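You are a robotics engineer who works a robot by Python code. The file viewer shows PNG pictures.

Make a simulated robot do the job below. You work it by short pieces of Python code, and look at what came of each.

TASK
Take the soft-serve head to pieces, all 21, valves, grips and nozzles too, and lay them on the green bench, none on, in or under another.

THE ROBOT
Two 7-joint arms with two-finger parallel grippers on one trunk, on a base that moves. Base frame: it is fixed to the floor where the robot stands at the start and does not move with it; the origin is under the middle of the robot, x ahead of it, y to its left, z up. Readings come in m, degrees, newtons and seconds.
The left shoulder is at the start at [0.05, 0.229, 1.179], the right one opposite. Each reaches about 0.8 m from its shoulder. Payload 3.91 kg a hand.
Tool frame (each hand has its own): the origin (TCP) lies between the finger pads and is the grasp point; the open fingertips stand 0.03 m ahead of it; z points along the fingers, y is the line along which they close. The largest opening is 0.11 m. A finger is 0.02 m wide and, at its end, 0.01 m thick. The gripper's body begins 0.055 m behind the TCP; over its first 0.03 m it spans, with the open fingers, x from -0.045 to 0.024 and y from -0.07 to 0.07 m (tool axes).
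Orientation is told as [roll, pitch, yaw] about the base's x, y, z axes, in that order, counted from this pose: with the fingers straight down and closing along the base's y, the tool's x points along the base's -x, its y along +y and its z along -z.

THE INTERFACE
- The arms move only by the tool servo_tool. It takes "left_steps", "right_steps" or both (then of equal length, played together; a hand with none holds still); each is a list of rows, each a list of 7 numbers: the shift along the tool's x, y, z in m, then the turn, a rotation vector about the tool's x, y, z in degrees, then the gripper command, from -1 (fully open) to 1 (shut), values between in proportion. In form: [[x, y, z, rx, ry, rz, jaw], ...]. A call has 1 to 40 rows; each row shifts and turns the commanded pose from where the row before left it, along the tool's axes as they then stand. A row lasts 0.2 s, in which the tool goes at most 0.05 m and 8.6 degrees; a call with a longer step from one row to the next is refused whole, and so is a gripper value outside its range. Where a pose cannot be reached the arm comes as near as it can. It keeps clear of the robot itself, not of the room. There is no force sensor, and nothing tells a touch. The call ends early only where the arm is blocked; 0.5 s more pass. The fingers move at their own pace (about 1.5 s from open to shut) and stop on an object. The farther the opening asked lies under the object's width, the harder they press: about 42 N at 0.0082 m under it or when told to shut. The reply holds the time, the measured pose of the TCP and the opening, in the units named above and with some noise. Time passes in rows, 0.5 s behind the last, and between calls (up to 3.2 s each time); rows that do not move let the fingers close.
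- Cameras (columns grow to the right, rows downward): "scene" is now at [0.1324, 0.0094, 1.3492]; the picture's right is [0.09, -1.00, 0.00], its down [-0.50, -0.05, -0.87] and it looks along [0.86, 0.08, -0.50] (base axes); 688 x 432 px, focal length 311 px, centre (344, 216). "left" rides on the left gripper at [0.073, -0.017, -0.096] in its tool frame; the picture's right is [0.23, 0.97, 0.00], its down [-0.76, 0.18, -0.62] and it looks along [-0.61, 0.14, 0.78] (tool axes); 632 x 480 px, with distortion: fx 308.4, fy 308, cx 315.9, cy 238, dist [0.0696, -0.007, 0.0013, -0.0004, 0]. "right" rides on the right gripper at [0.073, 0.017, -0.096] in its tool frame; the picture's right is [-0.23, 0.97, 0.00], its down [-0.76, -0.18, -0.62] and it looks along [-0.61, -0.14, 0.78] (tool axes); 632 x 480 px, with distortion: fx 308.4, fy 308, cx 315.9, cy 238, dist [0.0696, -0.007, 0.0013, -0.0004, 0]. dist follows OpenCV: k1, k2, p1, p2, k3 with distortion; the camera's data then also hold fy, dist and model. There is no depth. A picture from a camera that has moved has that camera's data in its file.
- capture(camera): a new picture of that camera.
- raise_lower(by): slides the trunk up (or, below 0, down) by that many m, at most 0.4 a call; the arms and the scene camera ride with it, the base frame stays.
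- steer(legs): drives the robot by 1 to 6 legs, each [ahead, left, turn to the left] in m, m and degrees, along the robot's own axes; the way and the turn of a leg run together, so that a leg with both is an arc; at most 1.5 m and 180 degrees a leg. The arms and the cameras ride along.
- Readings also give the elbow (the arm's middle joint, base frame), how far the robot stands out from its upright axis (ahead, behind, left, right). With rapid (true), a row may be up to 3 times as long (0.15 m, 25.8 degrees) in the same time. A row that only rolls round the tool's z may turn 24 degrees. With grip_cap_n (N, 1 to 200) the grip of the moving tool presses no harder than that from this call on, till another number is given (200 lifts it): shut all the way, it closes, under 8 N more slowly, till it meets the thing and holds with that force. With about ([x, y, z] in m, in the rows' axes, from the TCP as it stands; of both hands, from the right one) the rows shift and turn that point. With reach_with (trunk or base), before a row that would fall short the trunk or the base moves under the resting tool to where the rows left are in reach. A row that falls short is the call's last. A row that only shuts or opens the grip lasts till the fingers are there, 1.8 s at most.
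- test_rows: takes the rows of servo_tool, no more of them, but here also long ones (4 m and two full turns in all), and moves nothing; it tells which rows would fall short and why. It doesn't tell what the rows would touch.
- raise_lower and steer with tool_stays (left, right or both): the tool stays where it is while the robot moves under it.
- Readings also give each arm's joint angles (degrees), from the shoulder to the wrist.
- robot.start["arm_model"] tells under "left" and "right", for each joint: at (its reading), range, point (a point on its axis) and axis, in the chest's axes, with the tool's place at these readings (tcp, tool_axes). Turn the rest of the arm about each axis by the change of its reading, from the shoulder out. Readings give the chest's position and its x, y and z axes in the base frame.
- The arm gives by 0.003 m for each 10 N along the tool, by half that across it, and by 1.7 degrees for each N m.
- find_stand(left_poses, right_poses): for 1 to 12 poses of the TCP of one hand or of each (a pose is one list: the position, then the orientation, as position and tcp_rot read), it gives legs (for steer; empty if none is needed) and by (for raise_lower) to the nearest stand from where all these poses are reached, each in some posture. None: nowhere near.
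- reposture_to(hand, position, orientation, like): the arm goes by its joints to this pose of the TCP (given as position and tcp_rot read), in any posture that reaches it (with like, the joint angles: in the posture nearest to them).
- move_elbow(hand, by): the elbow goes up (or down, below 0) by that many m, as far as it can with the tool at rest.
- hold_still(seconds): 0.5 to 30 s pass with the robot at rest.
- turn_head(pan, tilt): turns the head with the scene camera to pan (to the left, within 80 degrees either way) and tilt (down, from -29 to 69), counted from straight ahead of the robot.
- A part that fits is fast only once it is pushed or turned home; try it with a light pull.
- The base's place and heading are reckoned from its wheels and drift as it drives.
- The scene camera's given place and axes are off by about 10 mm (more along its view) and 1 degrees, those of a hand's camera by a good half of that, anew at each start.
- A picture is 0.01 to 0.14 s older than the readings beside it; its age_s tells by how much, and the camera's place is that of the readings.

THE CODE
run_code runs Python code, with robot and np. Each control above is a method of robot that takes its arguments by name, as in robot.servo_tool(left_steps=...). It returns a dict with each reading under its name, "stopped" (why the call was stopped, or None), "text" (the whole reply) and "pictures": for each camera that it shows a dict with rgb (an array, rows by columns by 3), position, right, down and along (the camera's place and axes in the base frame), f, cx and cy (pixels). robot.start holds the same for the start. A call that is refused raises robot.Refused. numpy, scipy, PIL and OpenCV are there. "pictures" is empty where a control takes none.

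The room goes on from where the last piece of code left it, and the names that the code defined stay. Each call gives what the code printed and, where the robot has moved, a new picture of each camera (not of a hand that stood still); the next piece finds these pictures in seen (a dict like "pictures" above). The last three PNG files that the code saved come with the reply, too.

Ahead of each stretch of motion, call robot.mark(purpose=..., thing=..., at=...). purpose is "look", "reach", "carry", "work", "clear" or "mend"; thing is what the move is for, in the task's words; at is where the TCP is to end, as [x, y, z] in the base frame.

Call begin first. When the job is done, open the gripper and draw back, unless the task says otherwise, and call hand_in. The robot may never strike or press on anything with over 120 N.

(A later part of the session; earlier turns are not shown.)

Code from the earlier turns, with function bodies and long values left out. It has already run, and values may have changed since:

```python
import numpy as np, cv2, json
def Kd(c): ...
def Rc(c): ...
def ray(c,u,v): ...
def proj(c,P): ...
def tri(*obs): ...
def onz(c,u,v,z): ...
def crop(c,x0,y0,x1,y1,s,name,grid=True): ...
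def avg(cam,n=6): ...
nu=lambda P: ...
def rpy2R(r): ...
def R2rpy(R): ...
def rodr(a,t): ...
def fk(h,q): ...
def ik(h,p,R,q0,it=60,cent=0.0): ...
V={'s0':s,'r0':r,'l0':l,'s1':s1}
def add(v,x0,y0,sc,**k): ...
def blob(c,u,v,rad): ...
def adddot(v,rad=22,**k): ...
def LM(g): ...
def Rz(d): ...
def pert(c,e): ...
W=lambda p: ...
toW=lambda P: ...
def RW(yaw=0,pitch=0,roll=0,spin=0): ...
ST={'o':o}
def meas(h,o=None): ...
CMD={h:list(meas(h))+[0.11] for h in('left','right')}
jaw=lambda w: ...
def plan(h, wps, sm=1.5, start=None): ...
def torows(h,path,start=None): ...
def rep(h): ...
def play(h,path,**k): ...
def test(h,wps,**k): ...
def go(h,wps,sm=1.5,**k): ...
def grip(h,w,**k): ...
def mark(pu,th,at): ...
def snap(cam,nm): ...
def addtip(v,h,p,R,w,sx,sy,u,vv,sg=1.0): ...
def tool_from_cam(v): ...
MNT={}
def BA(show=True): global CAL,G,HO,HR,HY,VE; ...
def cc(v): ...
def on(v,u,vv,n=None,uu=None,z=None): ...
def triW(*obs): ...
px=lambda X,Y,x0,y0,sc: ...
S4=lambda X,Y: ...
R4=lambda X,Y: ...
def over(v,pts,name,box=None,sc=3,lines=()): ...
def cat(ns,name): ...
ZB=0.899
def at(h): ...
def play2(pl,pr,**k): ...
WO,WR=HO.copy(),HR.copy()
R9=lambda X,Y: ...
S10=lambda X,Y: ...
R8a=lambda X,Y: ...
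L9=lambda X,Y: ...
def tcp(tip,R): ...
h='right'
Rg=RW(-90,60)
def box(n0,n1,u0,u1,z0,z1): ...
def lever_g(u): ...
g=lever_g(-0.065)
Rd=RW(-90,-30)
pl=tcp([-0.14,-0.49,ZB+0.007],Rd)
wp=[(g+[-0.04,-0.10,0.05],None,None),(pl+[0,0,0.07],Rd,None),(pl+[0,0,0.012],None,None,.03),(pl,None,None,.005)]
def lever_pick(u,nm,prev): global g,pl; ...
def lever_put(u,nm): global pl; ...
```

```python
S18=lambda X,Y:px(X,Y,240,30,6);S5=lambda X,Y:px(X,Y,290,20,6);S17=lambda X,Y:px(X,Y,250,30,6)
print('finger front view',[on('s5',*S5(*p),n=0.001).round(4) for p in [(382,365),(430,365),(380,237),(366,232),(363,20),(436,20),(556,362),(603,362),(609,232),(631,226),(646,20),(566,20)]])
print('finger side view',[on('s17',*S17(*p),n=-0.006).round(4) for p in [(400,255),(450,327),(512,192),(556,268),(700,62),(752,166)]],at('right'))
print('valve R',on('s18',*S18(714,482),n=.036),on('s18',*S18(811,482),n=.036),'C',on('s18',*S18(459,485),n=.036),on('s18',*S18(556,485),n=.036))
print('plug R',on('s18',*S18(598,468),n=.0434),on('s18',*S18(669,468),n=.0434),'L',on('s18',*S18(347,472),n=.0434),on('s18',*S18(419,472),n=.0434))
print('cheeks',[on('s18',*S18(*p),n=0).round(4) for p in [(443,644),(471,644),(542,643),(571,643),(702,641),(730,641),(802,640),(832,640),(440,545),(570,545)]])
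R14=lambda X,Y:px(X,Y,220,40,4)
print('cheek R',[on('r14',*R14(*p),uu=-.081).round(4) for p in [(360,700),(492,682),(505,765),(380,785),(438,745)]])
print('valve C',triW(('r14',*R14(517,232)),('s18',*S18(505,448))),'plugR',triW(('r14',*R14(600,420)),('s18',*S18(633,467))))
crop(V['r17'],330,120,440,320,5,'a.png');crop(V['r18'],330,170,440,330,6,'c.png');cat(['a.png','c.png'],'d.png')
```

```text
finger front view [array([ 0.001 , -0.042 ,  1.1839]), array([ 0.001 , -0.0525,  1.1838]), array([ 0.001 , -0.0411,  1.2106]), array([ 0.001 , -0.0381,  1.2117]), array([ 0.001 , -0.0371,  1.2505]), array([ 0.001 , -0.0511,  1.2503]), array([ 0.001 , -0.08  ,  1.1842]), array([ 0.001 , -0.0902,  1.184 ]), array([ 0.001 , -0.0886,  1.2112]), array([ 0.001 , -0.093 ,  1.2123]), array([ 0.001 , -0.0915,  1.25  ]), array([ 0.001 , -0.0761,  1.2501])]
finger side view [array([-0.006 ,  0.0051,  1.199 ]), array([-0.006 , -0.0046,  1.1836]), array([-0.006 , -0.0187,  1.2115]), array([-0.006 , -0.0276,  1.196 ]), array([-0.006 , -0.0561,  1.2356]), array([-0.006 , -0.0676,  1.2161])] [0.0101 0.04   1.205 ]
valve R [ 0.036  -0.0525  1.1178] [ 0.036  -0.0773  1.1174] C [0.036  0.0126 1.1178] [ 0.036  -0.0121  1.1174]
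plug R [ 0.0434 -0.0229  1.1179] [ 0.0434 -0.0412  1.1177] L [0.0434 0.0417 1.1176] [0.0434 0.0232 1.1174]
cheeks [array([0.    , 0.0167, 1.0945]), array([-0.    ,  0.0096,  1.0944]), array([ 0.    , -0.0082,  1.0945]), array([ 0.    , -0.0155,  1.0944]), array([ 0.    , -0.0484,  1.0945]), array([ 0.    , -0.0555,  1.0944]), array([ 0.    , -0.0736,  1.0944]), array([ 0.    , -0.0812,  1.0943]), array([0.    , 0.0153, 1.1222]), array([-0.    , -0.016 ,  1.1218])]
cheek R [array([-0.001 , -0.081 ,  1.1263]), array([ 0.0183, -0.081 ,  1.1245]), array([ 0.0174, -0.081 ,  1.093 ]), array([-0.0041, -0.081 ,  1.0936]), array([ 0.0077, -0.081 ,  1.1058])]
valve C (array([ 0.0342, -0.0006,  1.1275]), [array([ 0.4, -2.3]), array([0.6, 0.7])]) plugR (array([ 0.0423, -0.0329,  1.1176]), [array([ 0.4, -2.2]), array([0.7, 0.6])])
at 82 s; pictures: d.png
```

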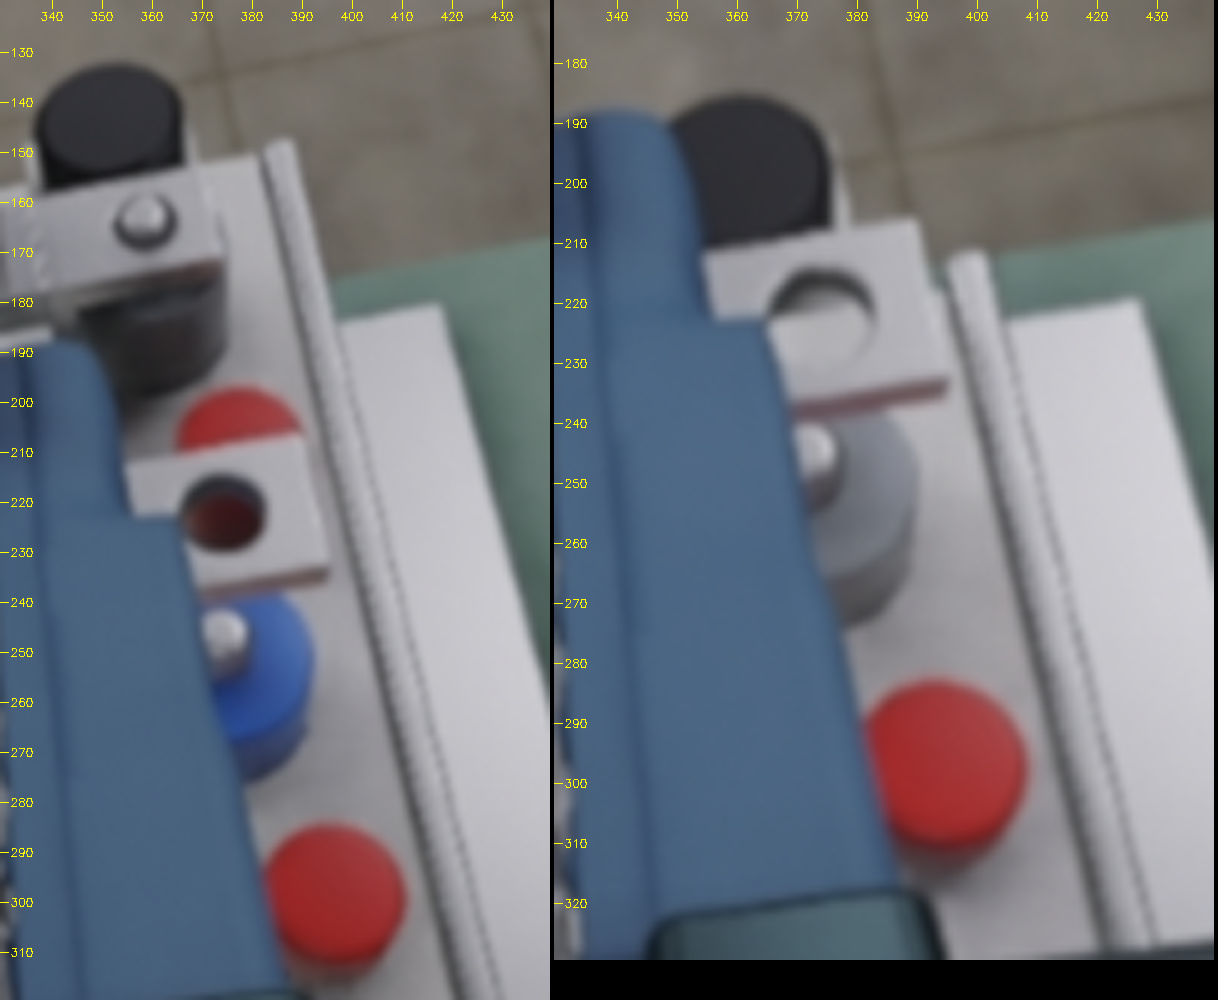

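```python
def sdbox(P,lo,hi):
    lo,hi=np.array(lo),np.array(hi);q=abs(P-(lo+hi)/2)-(hi-lo)/2
    return np.linalg.norm(np.maximum(q,0),axis=1)+np.minimum(q.max(1),0)
def sdcyl(P,n,u,r,z0,z1):
    q=np.c_[np.hypot(P[:,0]-n,P[:,1]-u)-r,abs(P[:,2]-(z0+z1)/2)-(z1-z0)/2]
    return np.linalg.norm(np.maximum(q,0),axis=1)+np.minimum(q.max(1),0)
OB={'body':lambda P:sdbox(P,[0,-.095,1.0245],[.058,.095,1.0947]),'wall':lambda P:sdbox(P,[.059,-.11,.9],[.065,.11,1.096])}
for k,u in zip('RCL',(-.065,0,.065)):
    OB['valve'+k]=lambda P,u=u:np.minimum(sdcyl(P,.0355,u,.0122,1.09,1.1175),sdcyl(P,.0355,u,.003,1.1,1.1275))
    OB['lug'+k]=lambda P,u=u:np.minimum(sdbox(P,[0,u+.009,1.09],[.020,u+.016,1.1225]),sdbox(P,[0,u-.016,1.09],[.020,u-.009,1.1225]))
for k,u in zip('RL',(-.0325,.0325)): OB['plug'+k]=lambda P,u=u:sdcyl(P,.043,u,.009,1.09,1.1175)
def fingers(w):
    out=[]
    for z0,z1,hw,th,nz in((.003,.03,.0095,.0105,14),(-.03,.003,.0105,.0148,12)):
        for z in np.linspace(z0,z1,nz):
            for x in np.linspace(-hw,hw,9):
                for y in np.linspace(0,th,5):
                    if abs(x)==hw or y in(0,th) or z in(z0,z1):out+=[(x,w/2+y,z),(x,-w/2-y,z)]
    return np.array(out)
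def clr(p,R,F,skip=()):
    P=p+F@(WR.T@R).T;d={k:f(P).min() for k,f in OB.items() if k not in skip};k=min(d,key=d.get);return d[k],k
def cylgrasp(n,u,r,top,yaw,pitch,contact,margin=.001):
    R=RW(yaw,pitch);th=np.radians(abs(pitch));d=(r-margin-.0095*np.cos(th))/np.sin(th)
    zc=top-contact+d/np.cos(th);zt=R[:,2]@WR
    return np.array([n,u,zc])+zt*(d-.03),R
Fo,Fc=fingers(.025),fingers(.018)
for th in(35,45):
  for yaw in(-130,-120,-110,-100,-90,-80,-70,-60,-50):
    p,R=cylgrasp(.043,-.0325,.009,1.1175,yaw,th,.008);a_,b_=clr(p,R,Fo,['plugR']),clr(p,R,Fc,['plugR'])
    print('plug',th,yaw,round(a_[0]*1e3,1),a_[1],round(b_[0]*1e3,1),b_[1],'wrist',np.linalg.norm(p-.19*(R[:,2]@WR)-[-.478,-.253,1.24]).round(3))
Fo,Fc=fingers(.036),fingers(.024)
for th in(25,30,35):
  for ct in(.007,.009,.011):
    p,R=cylgrasp(.0355,-.065,.012,1.1175,0,-th,ct);sk=['valveR','plugR','plugL'];a_,b_=clr(p,R,Fo,sk),clr(p,R,Fc,sk)
    print('valve',th,ct,round(a_[0]*1e3,1),a_[1],round(b_[0]*1e3,1),b_[1])
```

```text
plug 35 -130 0.4 valveC 0.6 valveR wrist 0.46
plug 35 -120 2.6 valveR 2.5 valveR wrist 0.474
plug 35 -110 2.7 lugR 2.7 lugR wrist 0.491
plug 35 -100 0.4 lugR 0.5 lugR wrist 0.511
plug 35 -90 -0.0 lugR 2.9 valveR wrist 0.532
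plug 35 -80 1.5 valveR 1.5 valveR wrist 0.554
plug 35 -70 -0.1 valveR -0.1 valveR wrist 0.575
plug 35 -60 -2.5 valveR -2.0 valveR wrist 0.597
plug 35 -50 -4.7 valveR -3.1 valveR wrist 0.617
plug 45 -130 -0.8 valveR -0.8 valveR wrist 0.435
plug 45 -120 0.7 valveR -0.5 valveR wrist 0.453
plug 45 -110 -0.1 lugR -0.1 lugR wrist 0.475
plug 45 -100 -0.8 lugR -0.2 lugR wrist 0.5
plug 45 -90 -0.0 lugR 0.4 valveR wrist 0.526
plug 45 -80 -0.8 valveR -0.8 valveR wrist 0.553
plug 45 -70 -1.4 valveR -1.3 valveR wrist 0.579
plug 45 -60 -3.2 valveR -2.9 valveR wrist 0.605
plug 45 -50 -4.6 valveR -3.2 valveR wrist 0.629
valve 25 0.007 3.0 lugR 2.3 lugR
valve 25 0.009 2.4 lugR 1.4 lugR
valve 25 0.011 2.1 lugR 0.5 lugR
valve 30 0.007 2.4 lugR 1.3 lugR
valve 30 0.009 2.1 lugR 0.7 lugR
valve 30 0.011 2.0 lugR -0.3 lugR
valve 35 0.007 2.0 lugR 0.2 lugR
valve 35 0.009 2.0 lugR -0.2 lugR
valve 35 0.011 2.0 lugR -1.0 lugR
at 82 s; pictures: none, as the robot has not moved
```

```python
Fo,Fc=fingers(.025),fingers(.018)
best=max(((min(clr(*cylgrasp(.043,-.0325,.009,1.1175,y,37,.0075),F,['plugR'])[0] for F in(Fo,Fc)),y) for y in range(-124,-104,2)));print(best)
PY=best[1]
lever_put(-0.25,'left lever')
mark('clear','left lever',pl+[0,0.01,0.06]);grip(h,0.026)
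g,Rq=cylgrasp(.043,-.0325,.009,1.1175,PY,37,.0075);zt=Rq[:,2]@WR
mark('reach','right red plug',g)
wp=[(pl+[0,0.015,0.06],None,None,.03),([-0.06,-0.17,1.19],Rq,0.0236),(g-zt*.03+[0,0,.005],None,None,.035)]
t=test(h,wp);assert 'every row' in t['text'];go(h,wp)
def snapc(h,nm):
    # hand picture, with the camera placed from the commanded pose and the reading together
    c=snap(h,nm);p,R=meas(h);pc,Rc_,_=CMD[h];c['position']=c['position']+0.7*(pc-p);return c
snapc('right','r19');snap('scene','s19')
def circ(n,u,r,z): a=np.linspace(0,2*np.pi,13);return np.c_[n+r*np.cos(a),u+r*np.sin(a),a*0+z]
TOP=[circ(.043,u,.009,1.1175) for u in(-.0325,.0325)]+[circ(.0355,u,.012,1.1175) for u in(-.065,0,.065)]
over('r19',[],'a.png',(200,40,460,280),4,TOP)
```

```text
(np.float64(0.0030137122867954376), -114)
24 rows: every row is in reach
right t 86.8 at [-0.1405 -0.2353  0.9333] err mm [-0.5 -0.3  1.3] rot [-0.3 -0.3 -0.1] w 0.0093 q [87.5, 33.1, -114.5, 109.6, -106.8, 96.3, -9.7] chest z 1.2401 
right t 87.6 at [-0.1397 -0.2353  0.9313] err mm [ 0.3 -0.3 -0.7] rot [-0.3 -0.3  0. ] w 0.0262 q [87.4, 33.0, -114.5, 109.5, -106.9, 96.3, -9.6] chest z 1.24 
17 rows: every row is in reach
right t 91.5 at [ 0.0291 -0.0653  1.1634] err mm [ 0.7 -0.2  0.2] rot [-0.4  0.2  0.1] w 0.0245 q [94.2, 31.7, -82.6, 85.5, -79.6, 64.0, -12.8] chest z 1.2416
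at 91 s; pictures: scene, right, a.png
```

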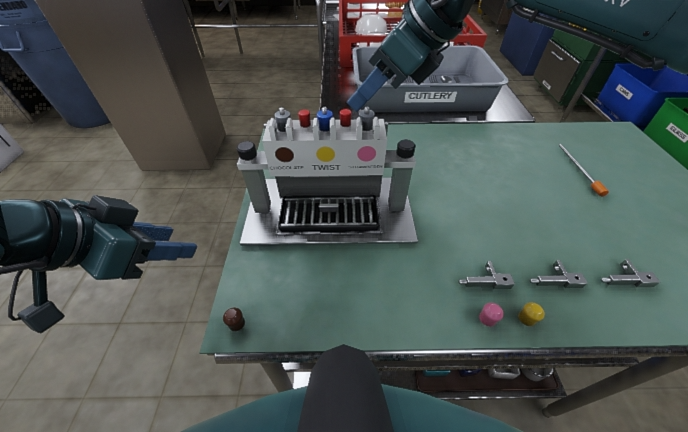

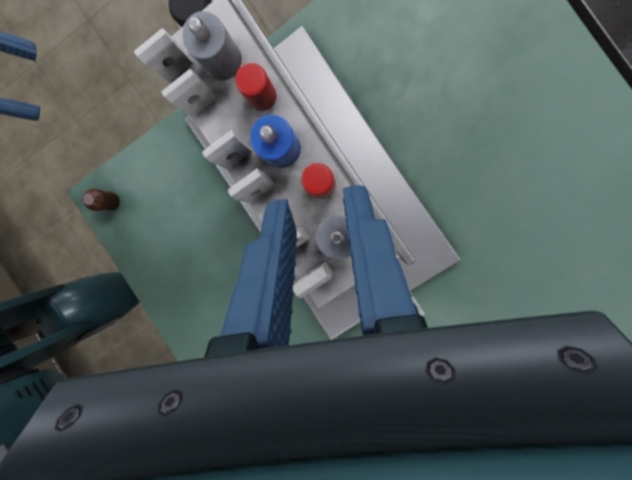

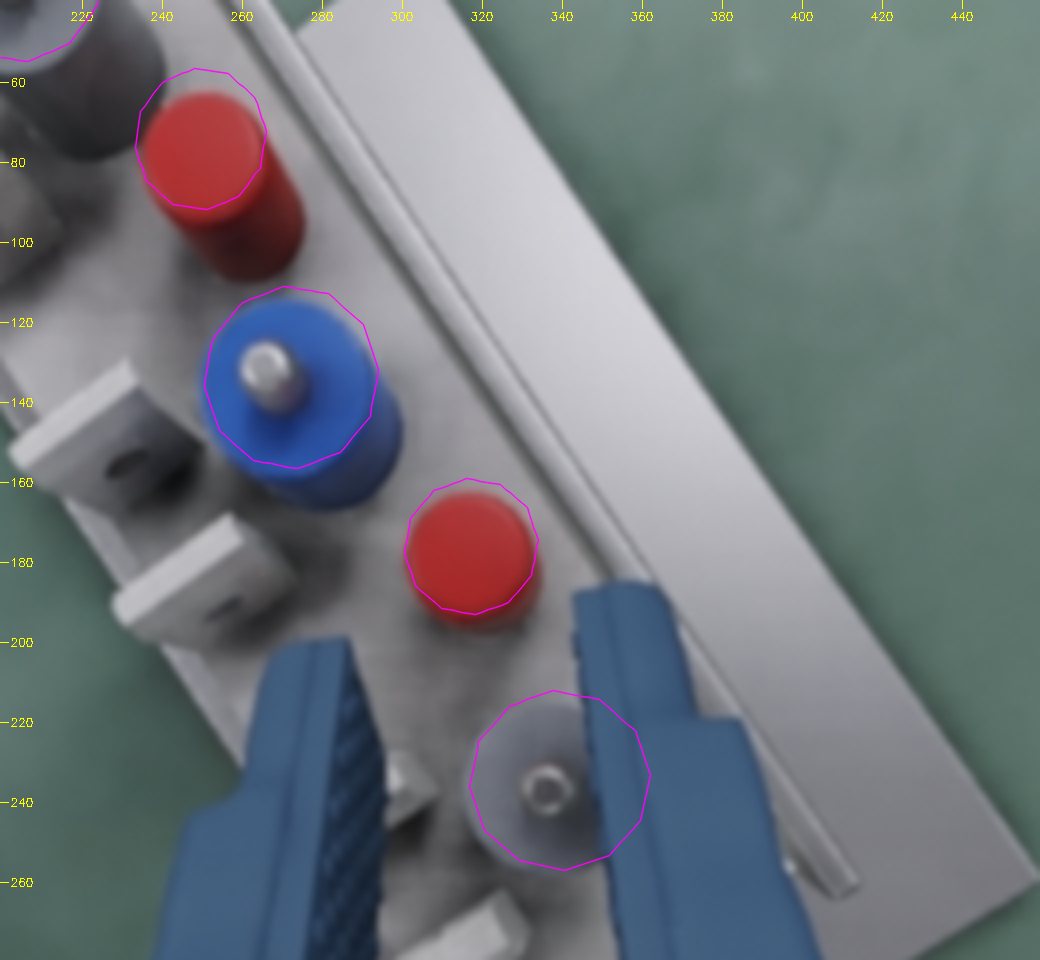

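```python
R19=lambda X,Y:px(X,Y,200,40,4)
c1=on('r19',*R19(471,555),z=1.117);print(c1,on('r19',*R19(203,157),z=1.117),on('r19',*R19(547,790),z=1.127),on('r19',*R19(263,364),z=1.127))
g,Rq=cylgrasp(c1[0],c1[1],.009,1.117,PY,37,.0075)
go(h,[(g,None,None,.012)],sm=1)
grip(h,0)
mark('work','right red plug',g+[0,0,.012])
go(h,[(g+[0,0,.012],None,None,.005)],sm=1)
snapc('right','r20');snap('scene','s20');crop(V['s20'],290,60,410,160,8,'b.png');crop(V['r20'],250,130,400,290,5,'a.png');cat(['a.png','b.png'],'c.png')
```

```text
[ 0.0424 -0.0334  1.117 ] [0.042  0.0307 1.117 ] [ 0.0341 -0.0653  1.127 ] [ 0.0341 -0.0003  1.127 ]
right t 92.6 at [ 0.0364 -0.0506  1.1321] err mm [ 1.1 -1.  -1.7] rot [-0.4  0.2  0.1] w 0.0245 q [91.4, 29.3, -84.0, 83.8, -81.9, 60.9, -12.9] chest z 1.2415 
right t 93.2 at [ 0.0374 -0.0491  1.1331] err mm [ 2.2  0.4 -0.7] rot [-0.3  0.   0.1] w 0.0162 q [91.4, 29.3, -83.9, 83.8, -81.8, 60.9, -13.0] chest z 1.2415 
right t 94.4 at [ 0.0365 -0.0496  1.1468] err mm [ 1.3 -0.1  1. ] rot [-0.4  0.2 -0.1] w 0.0162 q [92.5, 29.1, -83.3, 83.4, -81.1, 62.2, -12.7] chest z 1.2415
at 94 s; pictures: scene, right, c.png
```

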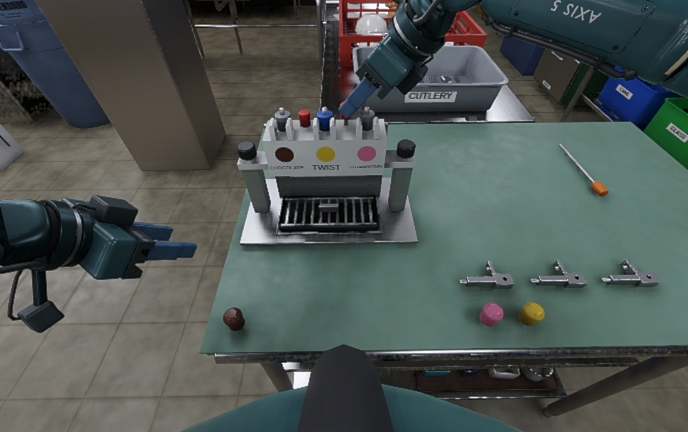

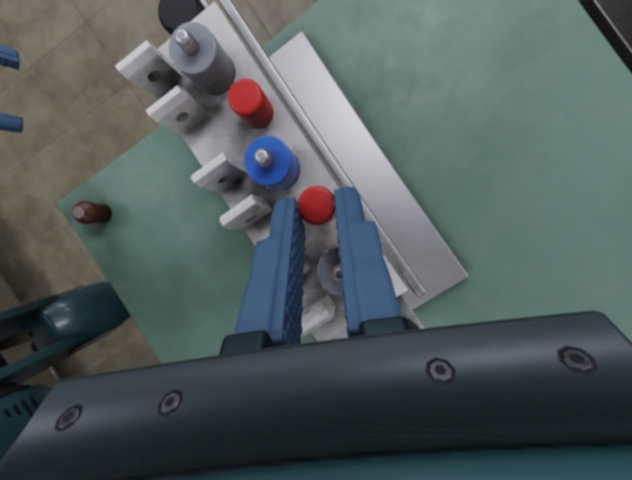

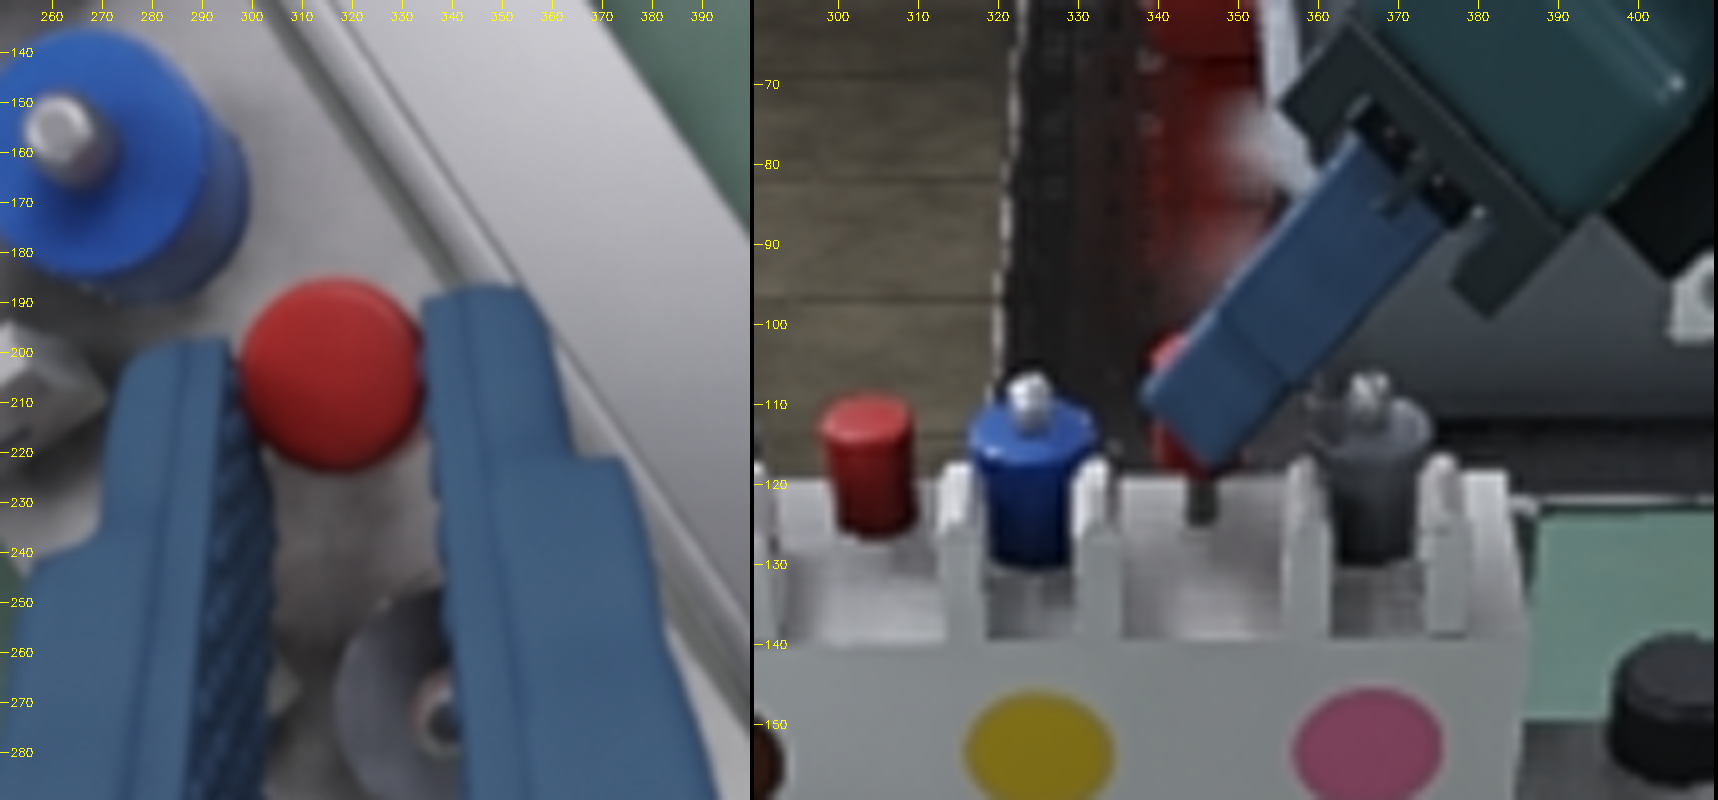

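```python
go(h,[(g+[0,0,.075],None,None,.02)],sm=1)
snapc('right','r21');snap('scene','s21');crop(V['s21'],290,30,410,150,8,'b.png')
```

```text
right t 95.8 at [ 0.0344 -0.0496  1.2076] err mm [-0.9 -0.1 -1.2] rot [-0.4  0.1 -0.2] w 0.0162 q [98.1, 27.3, -80.2, 79.9, -77.5, 68.7, -12.5] chest z 1.2415
at 96 s; pictures: scene, right, b.png
```

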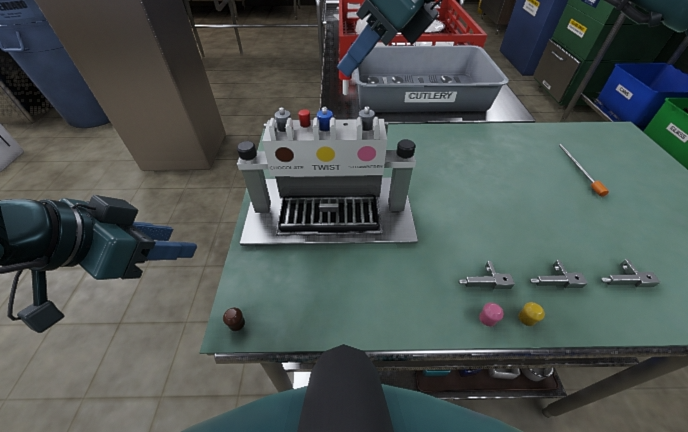

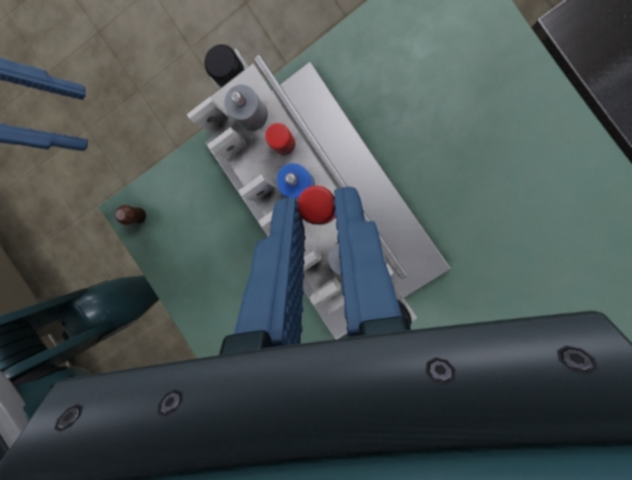

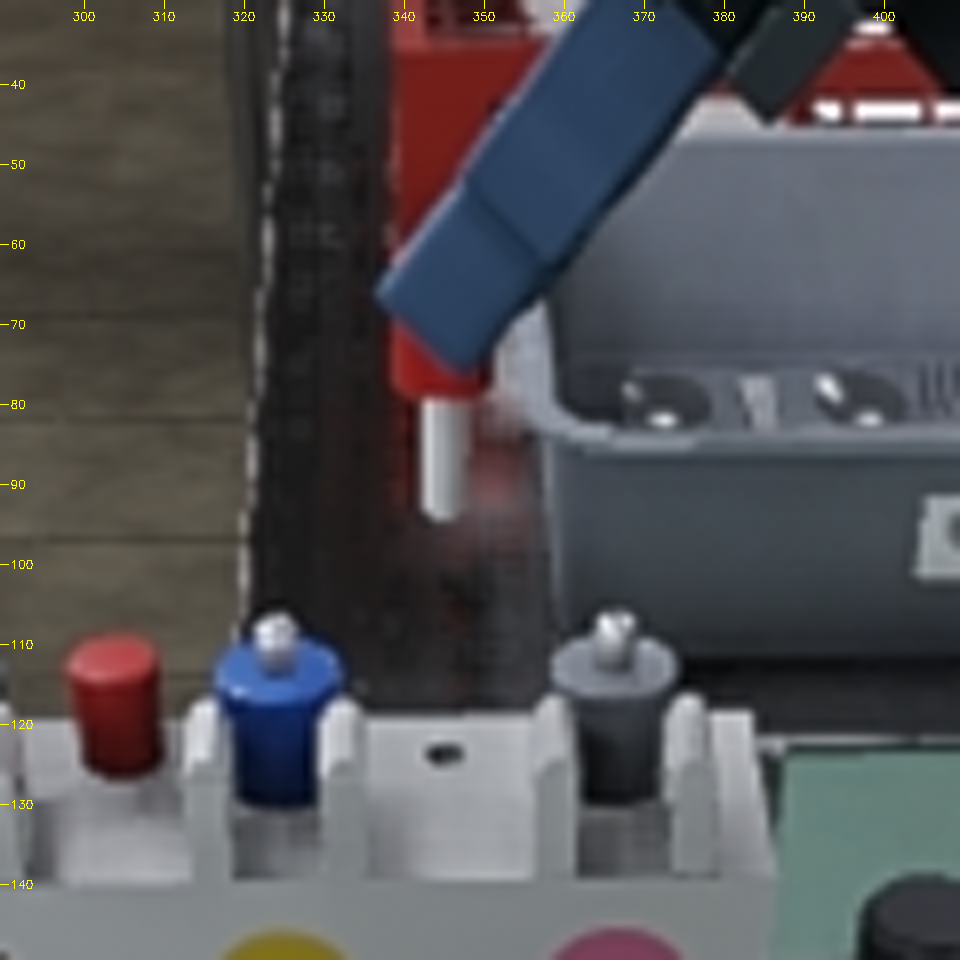

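```python
del OB['plugR']
OB['bench']=lambda P:sdbox(P,[-.246,-.83,.86],[.365,.188,ZB])
OB['plate']=lambda P:sdbox(P,[-.053,-.165,.89],[.126,.165,.908])
OB['tray']=lambda P:sdbox(P,[-.036,-.097,.9],[.058,.097,.945])
for k,s_ in(('R',-1),('L',1)):
    OB['post'+k]=lambda P,s_=s_:sdbox(P,[.02,s_*.135-.015,.9],[.051,s_*.135+.015,1.025])
    OB['ear'+k]=lambda P,s_=s_:sdbox(P,[.018,s_*.124-.03,1.0245],[.054,s_*.124+.03,1.037])
    OB['nut'+k]=lambda P,s_=s_:sdcyl(P,.0356,s_*.135,.016,1.03,1.061)
def lay(nm,n0,n1,u0,u1,ht): OB['_'+nm]=lambda P:sdbox(P,[n0,u0,.89],[n1,u1,ZB+ht])
for nm,u in(('gp',-.25),('gy',-.31),('gb',.14)):lay(nm,-.214,-.186,u-.014,u+.014,.035)
for i,u in enumerate((-.49,-.37,-.25)):lay('lev%d'%i,-.151,-.103,u-.056,u+.032,.016)
lay('pin',.06,.26,-.59,-.57,.018)
def handpts(h):
    B=[(x,y,z) for x in np.linspace(-.045,.024,6) for y in np.linspace(-.07,.07,11) for z in np.linspace(-.125,-.055,6)]
    B+=[(.052*np.cos(a),.052*np.sin(a),z) for a in np.linspace(0,6.28,16) for z in np.linspace(-.25,-.125,8)]
    m=MNT[h];Rm=m[3:].reshape(3,3)
    B+=[tuple(m[:3]+Rm@[x,y,z]) for x in(-.018,0,.018) for y in(-.018,0,.018) for z in(0,-.015,-.03)]
    return np.array(B)
HP={k:handpts(k) for k in('left','right')}
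def check(h,wps,held=None,skip=(),sm=1.5,start=None):
    path=plan(h,wps,sm,start);res={'hand':(9,),'fing':(9,),'held':(9,)}
    for i,(p,R,w) in enumerate(path):
        for k,F in(('hand',HP[h]),('fing',fingers(max(w,.016))[::3]),('held',held)):
            if F is None:continue
            d,nm=clr(toW(p),R,F,skip if k=='hand' else tuple(skip)+('bench',))
            if d<res[k][0]:res[k]=(round(float(d),4),nm,i)
    print('clearance',res,'of',len(path));return res
def move(h,wps,held=None,skip=(),lim=.004,**k):
    r_=check(h,wps,held,skip);assert r_['hand'][0]>lim,'hand too close'
    t=test(h,wps);assert 'every row' in t['text'];return go(h,wps,**k)
def intool(P,p,R): return (np.atleast_2d(P)-p)@(WR.T@R)
def cylpts(n,u,r,z0,z1): return np.array([(n+r*np.cos(a),u+r*np.sin(a),z) for a in np.linspace(0,6.283,24) for z in np.linspace(z0,z1,5)])
def rest(held,R,ref,n,u):
    # TCP so that the held point ref lies over (n,u) and the lowest point of part or fingers meets the bench
    M=WR.T@R;lowp=(held@M.T)[:,2].min();lowf=(fingers(.02)@M.T)[:,2].min();r_=M@ref
    print('lowest part/finger',round(lowp,4),round(lowf,4));return np.array([n-r_[0],u-r_[1],ZB-min(lowp,lowf)])
PLUG=intool(np.r_[cylpts(c1[0],c1[1],.0088,1.095,1.117),cylpts(c1[0],c1[1],.004,1.071,1.095)],g,Rq);PREF=intool([c1[0],c1[1],1.11],g,Rq)[0]
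Rd2=RW(-10,-48);pl=rest(PLUG,Rd2,PREF,.17,-.265);print(pl)
mark('carry','right red plug',pl)
move(h,[([0.05,-0.17,1.20],None,None),(pl+[0,0,.07],Rd2,None),(pl+[0,0,.012],None,None,.03),(pl,None,None,.005)],PLUG)
snapc('right','r22');snap('scene','s22');crop(V['s22'],390,110,560,250,6,'b.png')
```

```text
lowest part/finger -0.0297 -0.0271
[ 0.1482 -0.2612  0.9287]
clearance {'hand': (0.0085, 'nutR', 16), 'fing': (0.0508, 'valveR', 1), 'held': (0.0212, 'valveR', 0)} of 25
25 rows: every row is in reach
right t 101.0 at [ 0.1486 -0.2615  0.9319] err mm [ 0.4 -0.3  3.2] rot [-0.3 -0.7 -0.3] w 0.0162 q [80.5, 31.5, -109.6, 70.6, -145.9, 44.3, -94.2] chest z 1.2399
at 101 s; pictures: scene, right, b.png
```

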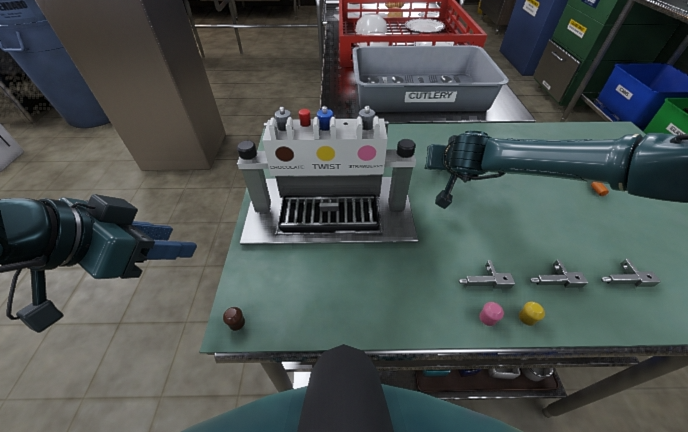

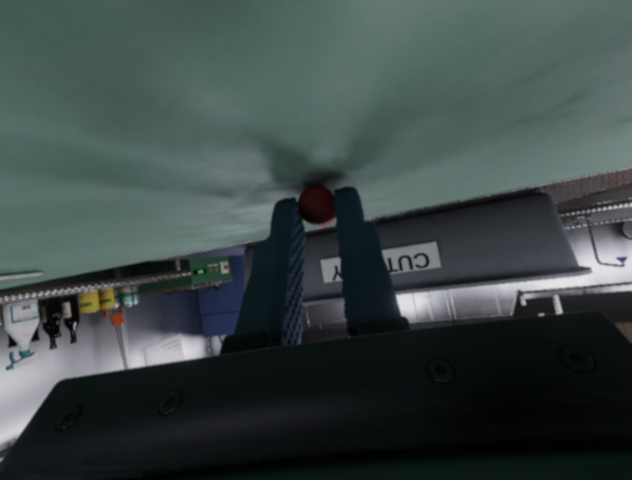

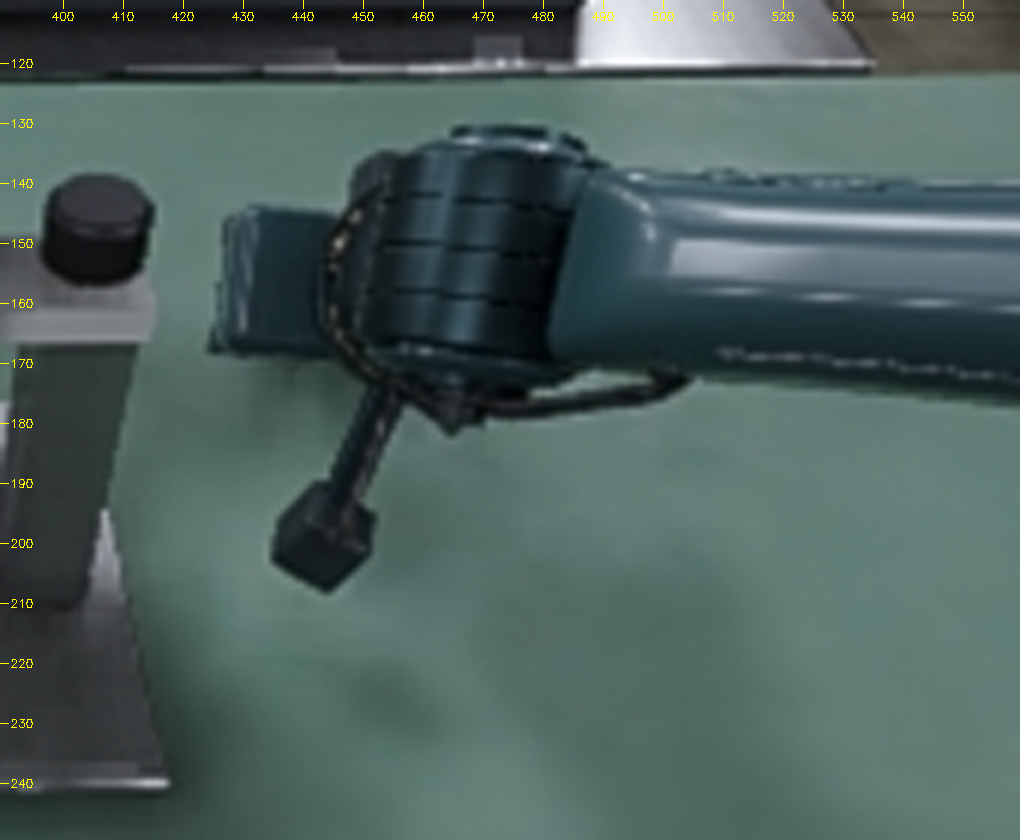

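```python
ZB=0.900
mark('clear','right red plug',pl+[-0.01,0,0.06]);grip(h,0.024)
snapc('right','r23')
lay('plug1',.16,.21,-.275,-.25,.018)
g,Rq=cylgrasp(.0423,.0318,.009,1.117,PY,37,.0075);zt=Rq[:,2]@WR
mark('reach','left red plug',g)
move(h,[(pl+[-0.005,0,0.04],None,None,.02),(pl+[-0.05,0,0.16],None,None),([-0.01,-0.08,1.2],Rq,0.0236),(g-zt*.025+[0,0,.005],None,None,.035)],skip=['_plug1'])
snapc('right','r24');snap('scene','s24');crop(V['s24'],390,110,560,250,6,'b.png')
over('r24',[],'a.png',(200,40,460,280),4,[circ(.0423,.0318,.009,1.117),circ(.0345,.065,.012,1.117),circ(.0345,0,.012,1.117)])
```

```text
right t 101.6 at [ 0.1481 -0.2632  0.9286] err mm [-0.1 -2.1 -0.1] rot [-0.1 -0.1 -0.1] w 0.0244 q [80.3, 31.4, -109.7, 70.4, -145.5, 44.1, -94.5] chest z 1.2388 
clearance {'hand': (0.0201, 'earR', 1), 'fing': (0.0067, 'lugC', 25), 'held': (9,)} of 26
26 rows: every row is in reach
right t 107.2 at [0.0297 0.0006 1.1587] err mm [ 0.7 -1.3 -0. ] rot [ 0. -0. -0.] w 0.0244 q [94.5, 21.9, -83.5, 80.8, -82.7, 62.2, -7.3] chest z 1.2377
at 107 s; pictures: scene, right, b.png, a.png
```

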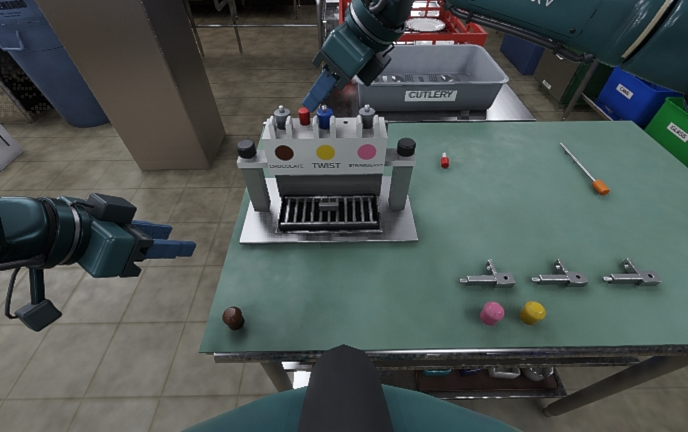

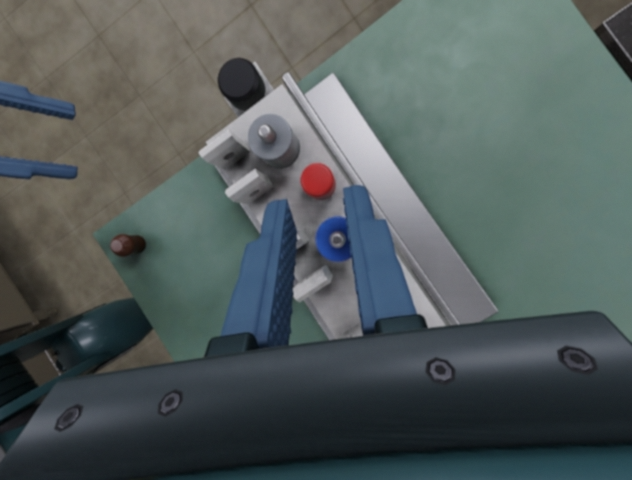

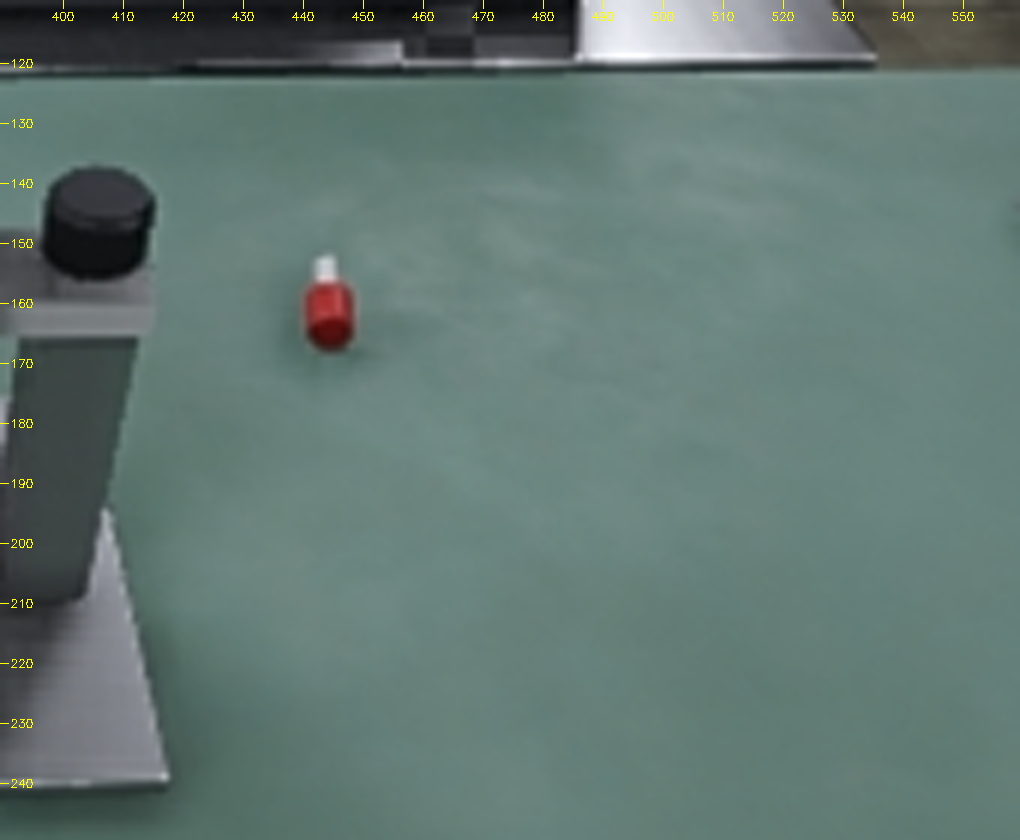

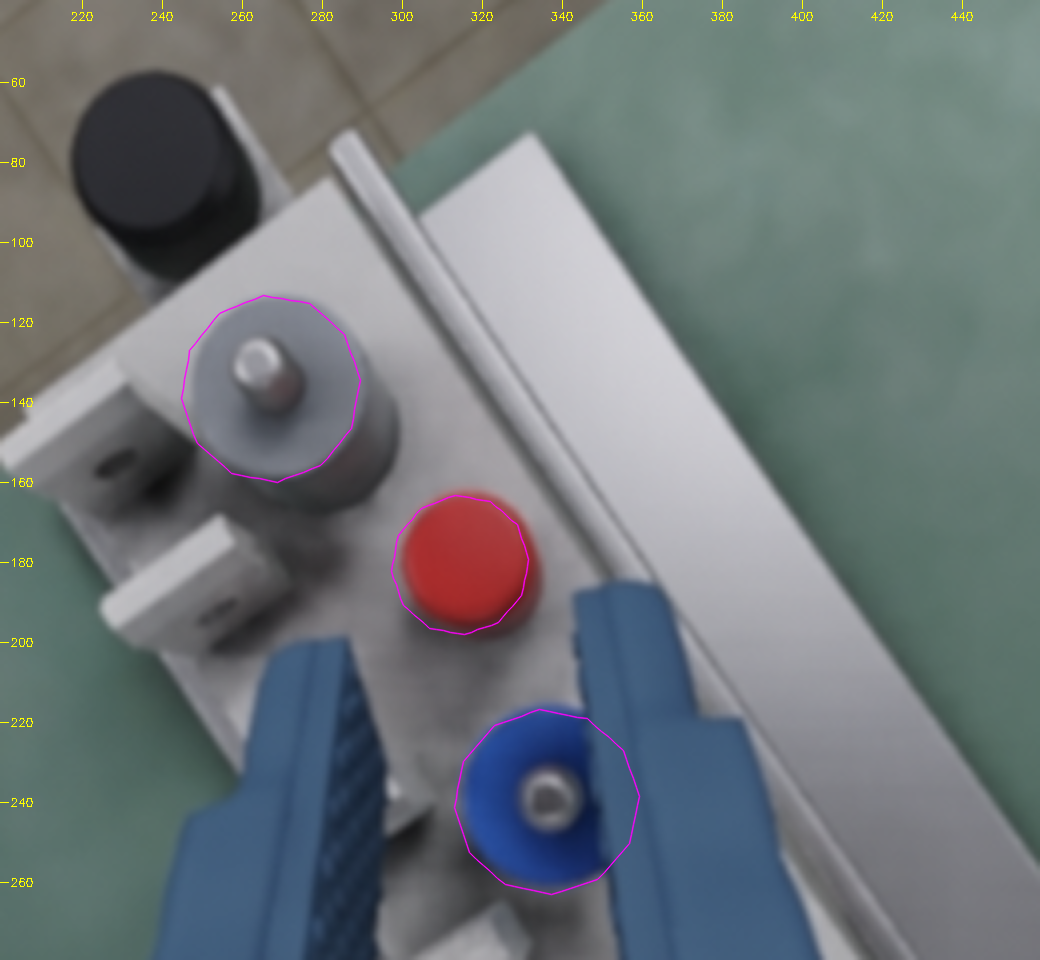

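```python
c1=on('r24',*R19(469,559),z=1.117);print(c1,on('r24',*R19(548,799),z=1.127),on('r24',*R19(256,361),z=1.127))
g,Rq=cylgrasp(c1[0],c1[1],.009,1.117,PY,37,.0075)
go(h,[(g,None,None,.012)],sm=1)
grip(h,0);assert .014<ST['o']['right_width']<.019
mark('work','left red plug',g+[0,0,.065])
go(h,[(g+[0,0,.012],None,None,.006),(g+[0,0,.065],None,None,.022)],sm=1)
snapc('right','r25');snap('scene','s25');crop(V['s25'],270,30,390,150,7,'b.png')
```

```text
[0.0438 0.0317 1.117 ] [0.0356 0.0001 1.127 ] [0.0357 0.0647 1.127 ]
right t 108.3 at [0.0365 0.0151 1.1335] err mm [-0.  -0.4 -0.3] rot [ 0. -0. -0.] w 0.0244 q [92.3, 19.2, -84.6, 77.9, -84.3, 59.8, -8.1] chest z 1.2377 
right t 109.0 at [0.0352 0.0149 1.1331] err mm [-1.4 -0.7 -0.7] rot [-0.2  0.1  0.2] w 0.016 q [92.2, 19.3, -84.6, 78.2, -84.2, 59.8, -8.2] chest z 1.2377 
right t 110.6 at [0.0375 0.0154 1.1985] err mm [ 0.9 -0.1 -0.3] rot [ 0. -0. -0.] w 0.0159 q [97.9, 17.7, -81.2, 74.7, -80.4, 66.2, -8.3] chest z 1.2377
at 111 s; pictures: scene, right, b.png
```

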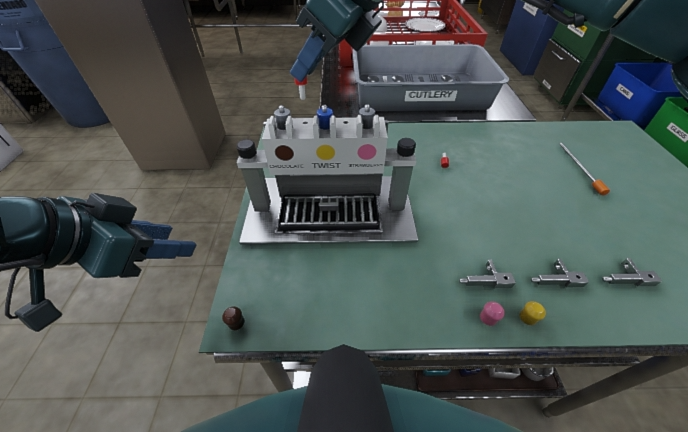

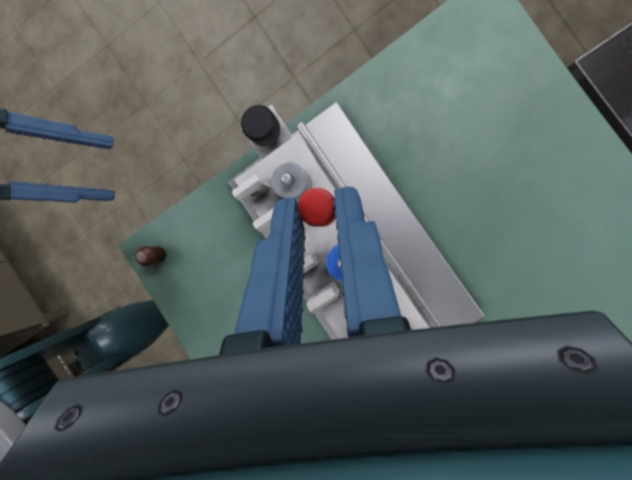

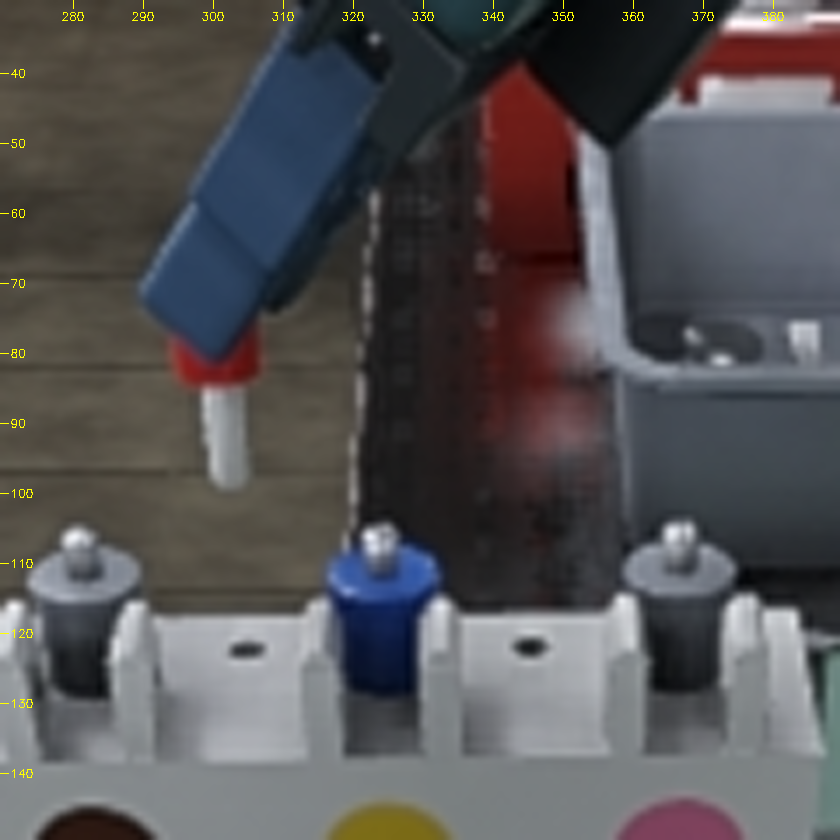

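```python
del OB['plugL']
PLUG=intool(np.r_[cylpts(c1[0],c1[1],.0088,1.095,1.117),cylpts(c1[0],c1[1],.004,1.071,1.095)],g,Rq);PREF=intool([c1[0],c1[1],1.11],g,Rq)[0]
pl=rest(PLUG,Rd2,PREF,.09,-.28)+[0,0,.0003];print(pl)
mark('carry','left red plug',pl)
move(h,[([0.04,-0.2,1.205],None,None),(pl+[0,-0.01,.09],Rd2,None),(pl+[0,0,.012],None,None,.03),(pl,None,None,.005)],PLUG)
mark('clear','left red plug',pl+[-0.01,0,0.06]);grip(h,0.024)
for z in (1.1205,1.1225):print([on('r24',*R19(*p),z=z).round(4) for p in [(101,607),(112,634),(221,516),(236,540),(115,370),(135,392)]])
print([on('r19',*R19(*p),z=1.1215).round(4) for p in [(112,603),(124,628),(230,513),(246,541),(9,452),(24,474),(128,358),(142,385)]])
print('lug base',[on('r19',*R19(*p),z=1.0947).round(4) for p in [(297,574),(207,447),(140,512)]])
snap('scene','s26');print('wall',[on('r24',*R19(*p),z=z).round(4) for z in(1.095,1.1) for p in [(329,146),(351,130)]],'body back',on('r24',*R19(328,178),z=1.0947))
```

```text
lowest part/finger -0.0297 -0.0271
[ 0.0682 -0.2762  0.93  ]
clearance {'hand': (0.0179, 'bench', 27), 'fing': (0.0436, 'valveC', 0), 'held': (0.0117, 'valveR', 2)} of 28
28 rows: every row is in reach
right t 116.4 at [ 0.0696 -0.2774  0.9317] err mm [ 1.4 -1.3  1.7] rot [ 0.1 -0.2 -0.1] w 0.0159 q [78.9, 44.8, -107.7, 93.7, -155.5, 53.8, -87.6] chest z 1.2357 
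right t 117.2 at [ 0.0688 -0.2775  0.9288] err mm [ 0.6 -1.3 -1.2] rot [ 0.1 -0.4 -0.1] w 0.0243 q [78.6, 44.8, -107.7, 93.6, -155.9, 53.7, -87.3] chest z 1.2356 
[array([0.0004, 0.0535, 1.1205]), array([-0.0003,  0.0498,  1.1205]), array([0.0204, 0.054 , 1.1205]), array([0.0203, 0.0504, 1.1205]), array([0.0194, 0.0774, 1.1205]), array([0.02  , 0.0736, 1.1205])]
[array([0.001 , 0.0528, 1.1225]), array([0.0002, 0.0491, 1.1225]), array([0.0207, 0.0533, 1.1225]), array([0.0206, 0.0497, 1.1225]), array([0.0198, 0.0764, 1.1225]), array([0.0203, 0.0727, 1.1225])]
[array([-0.001 , -0.012 ,  1.1215]), array([-0.0015, -0.0156,  1.1215]), array([ 0.0191, -0.0113,  1.1215]), array([ 0.0188, -0.0156,  1.1215]), array([-0.0013,  0.0126,  1.1215]), array([-0.0012,  0.009 ,  1.1215]), array([0.0192, 0.0132, 1.1215]), array([0.0188, 0.0092, 1.1215])]
lug base [array([ 0.0184, -0.016 ,  1.0947]), array([0.0177, 0.0081, 1.0947]), array([0.0033, 0.006 , 1.0947])]
wall [array([0.0598, 0.0973, 1.095 ]), array([0.0637, 0.0972, 1.095 ]), array([0.0594, 0.0946, 1.1   ]), array([0.0632, 0.0945, 1.1   ])] body back [0.0572 0.0938 1.0947]
at 117 s; pictures: scene, right
```

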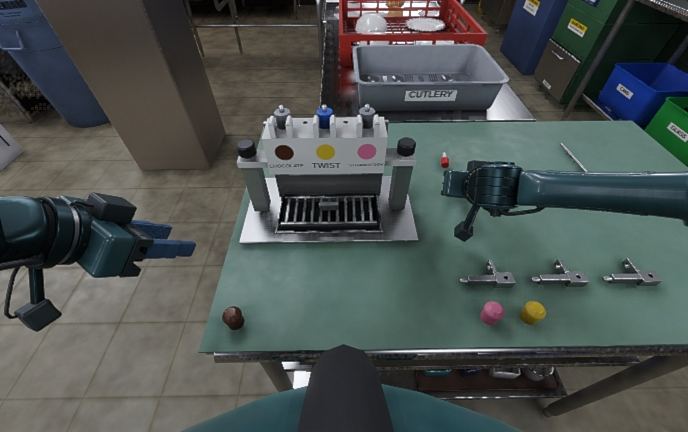

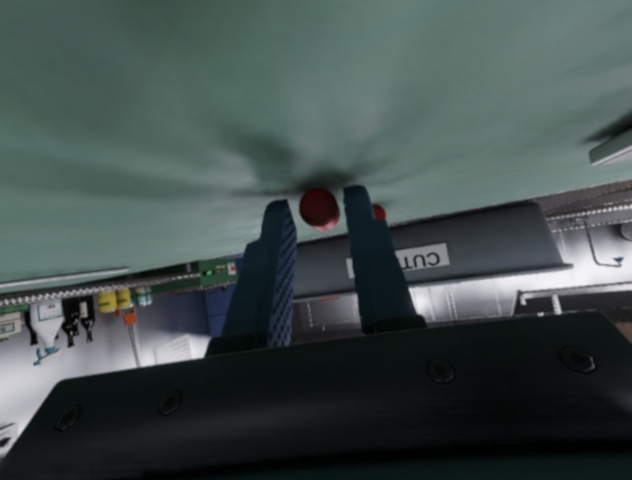

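```python
lay('plug2',.08,.13,-.29,-.265,.018)
VT=27
g,Rv=cylgrasp(.0355,-.065,.012,1.117,0,-VT,.009,.0005);zt=Rv[:,2]@WR;print(g,clr(g,Rv,fingers(.024),['valveR']))
mark('reach','right valve',g)
move(h,[(pl+[-0.005,0,0.04],None,None,.02),(pl+[-0.04,0,0.2],None,None),(g+[-.015,-0.02,.06],Rv,0.036),(g+[-.005,0,.028],None,None,.025)],skip=['_plug2'])
snapc('right','r27');snap('scene','s27');crop(V['s27'],390,110,560,250,6,'b.png')
over('r27',[],'a.png',(200,100,500,300),4,[circ(.0355,u,.012,1.117) for u in(-.065,0,.065)]+box(0,.02,-.081,-.074,1.095,1.1205))
```

```text
[ 0.0249 -0.065   1.1363] (np.float64(0.0013955951560220693), 'lugR')
clearance {'hand': (0.0234, '_lev2', 0), 'fing': (0.012, 'lugR', 13), 'held': (9,)} of 14
14 rows: every row is in reach
right t 120.4 at [ 0.0204 -0.0658  1.1623] err mm [ 0.5 -0.8 -2. ] rot [-0.3 -0.2  0. ] w 0.0359 q [105.0, 20.0, -92.9, 89.3, -101.5, 83.2, -109.7] chest z 1.2392
at 120 s; pictures: scene, right, b.png, a.png
```

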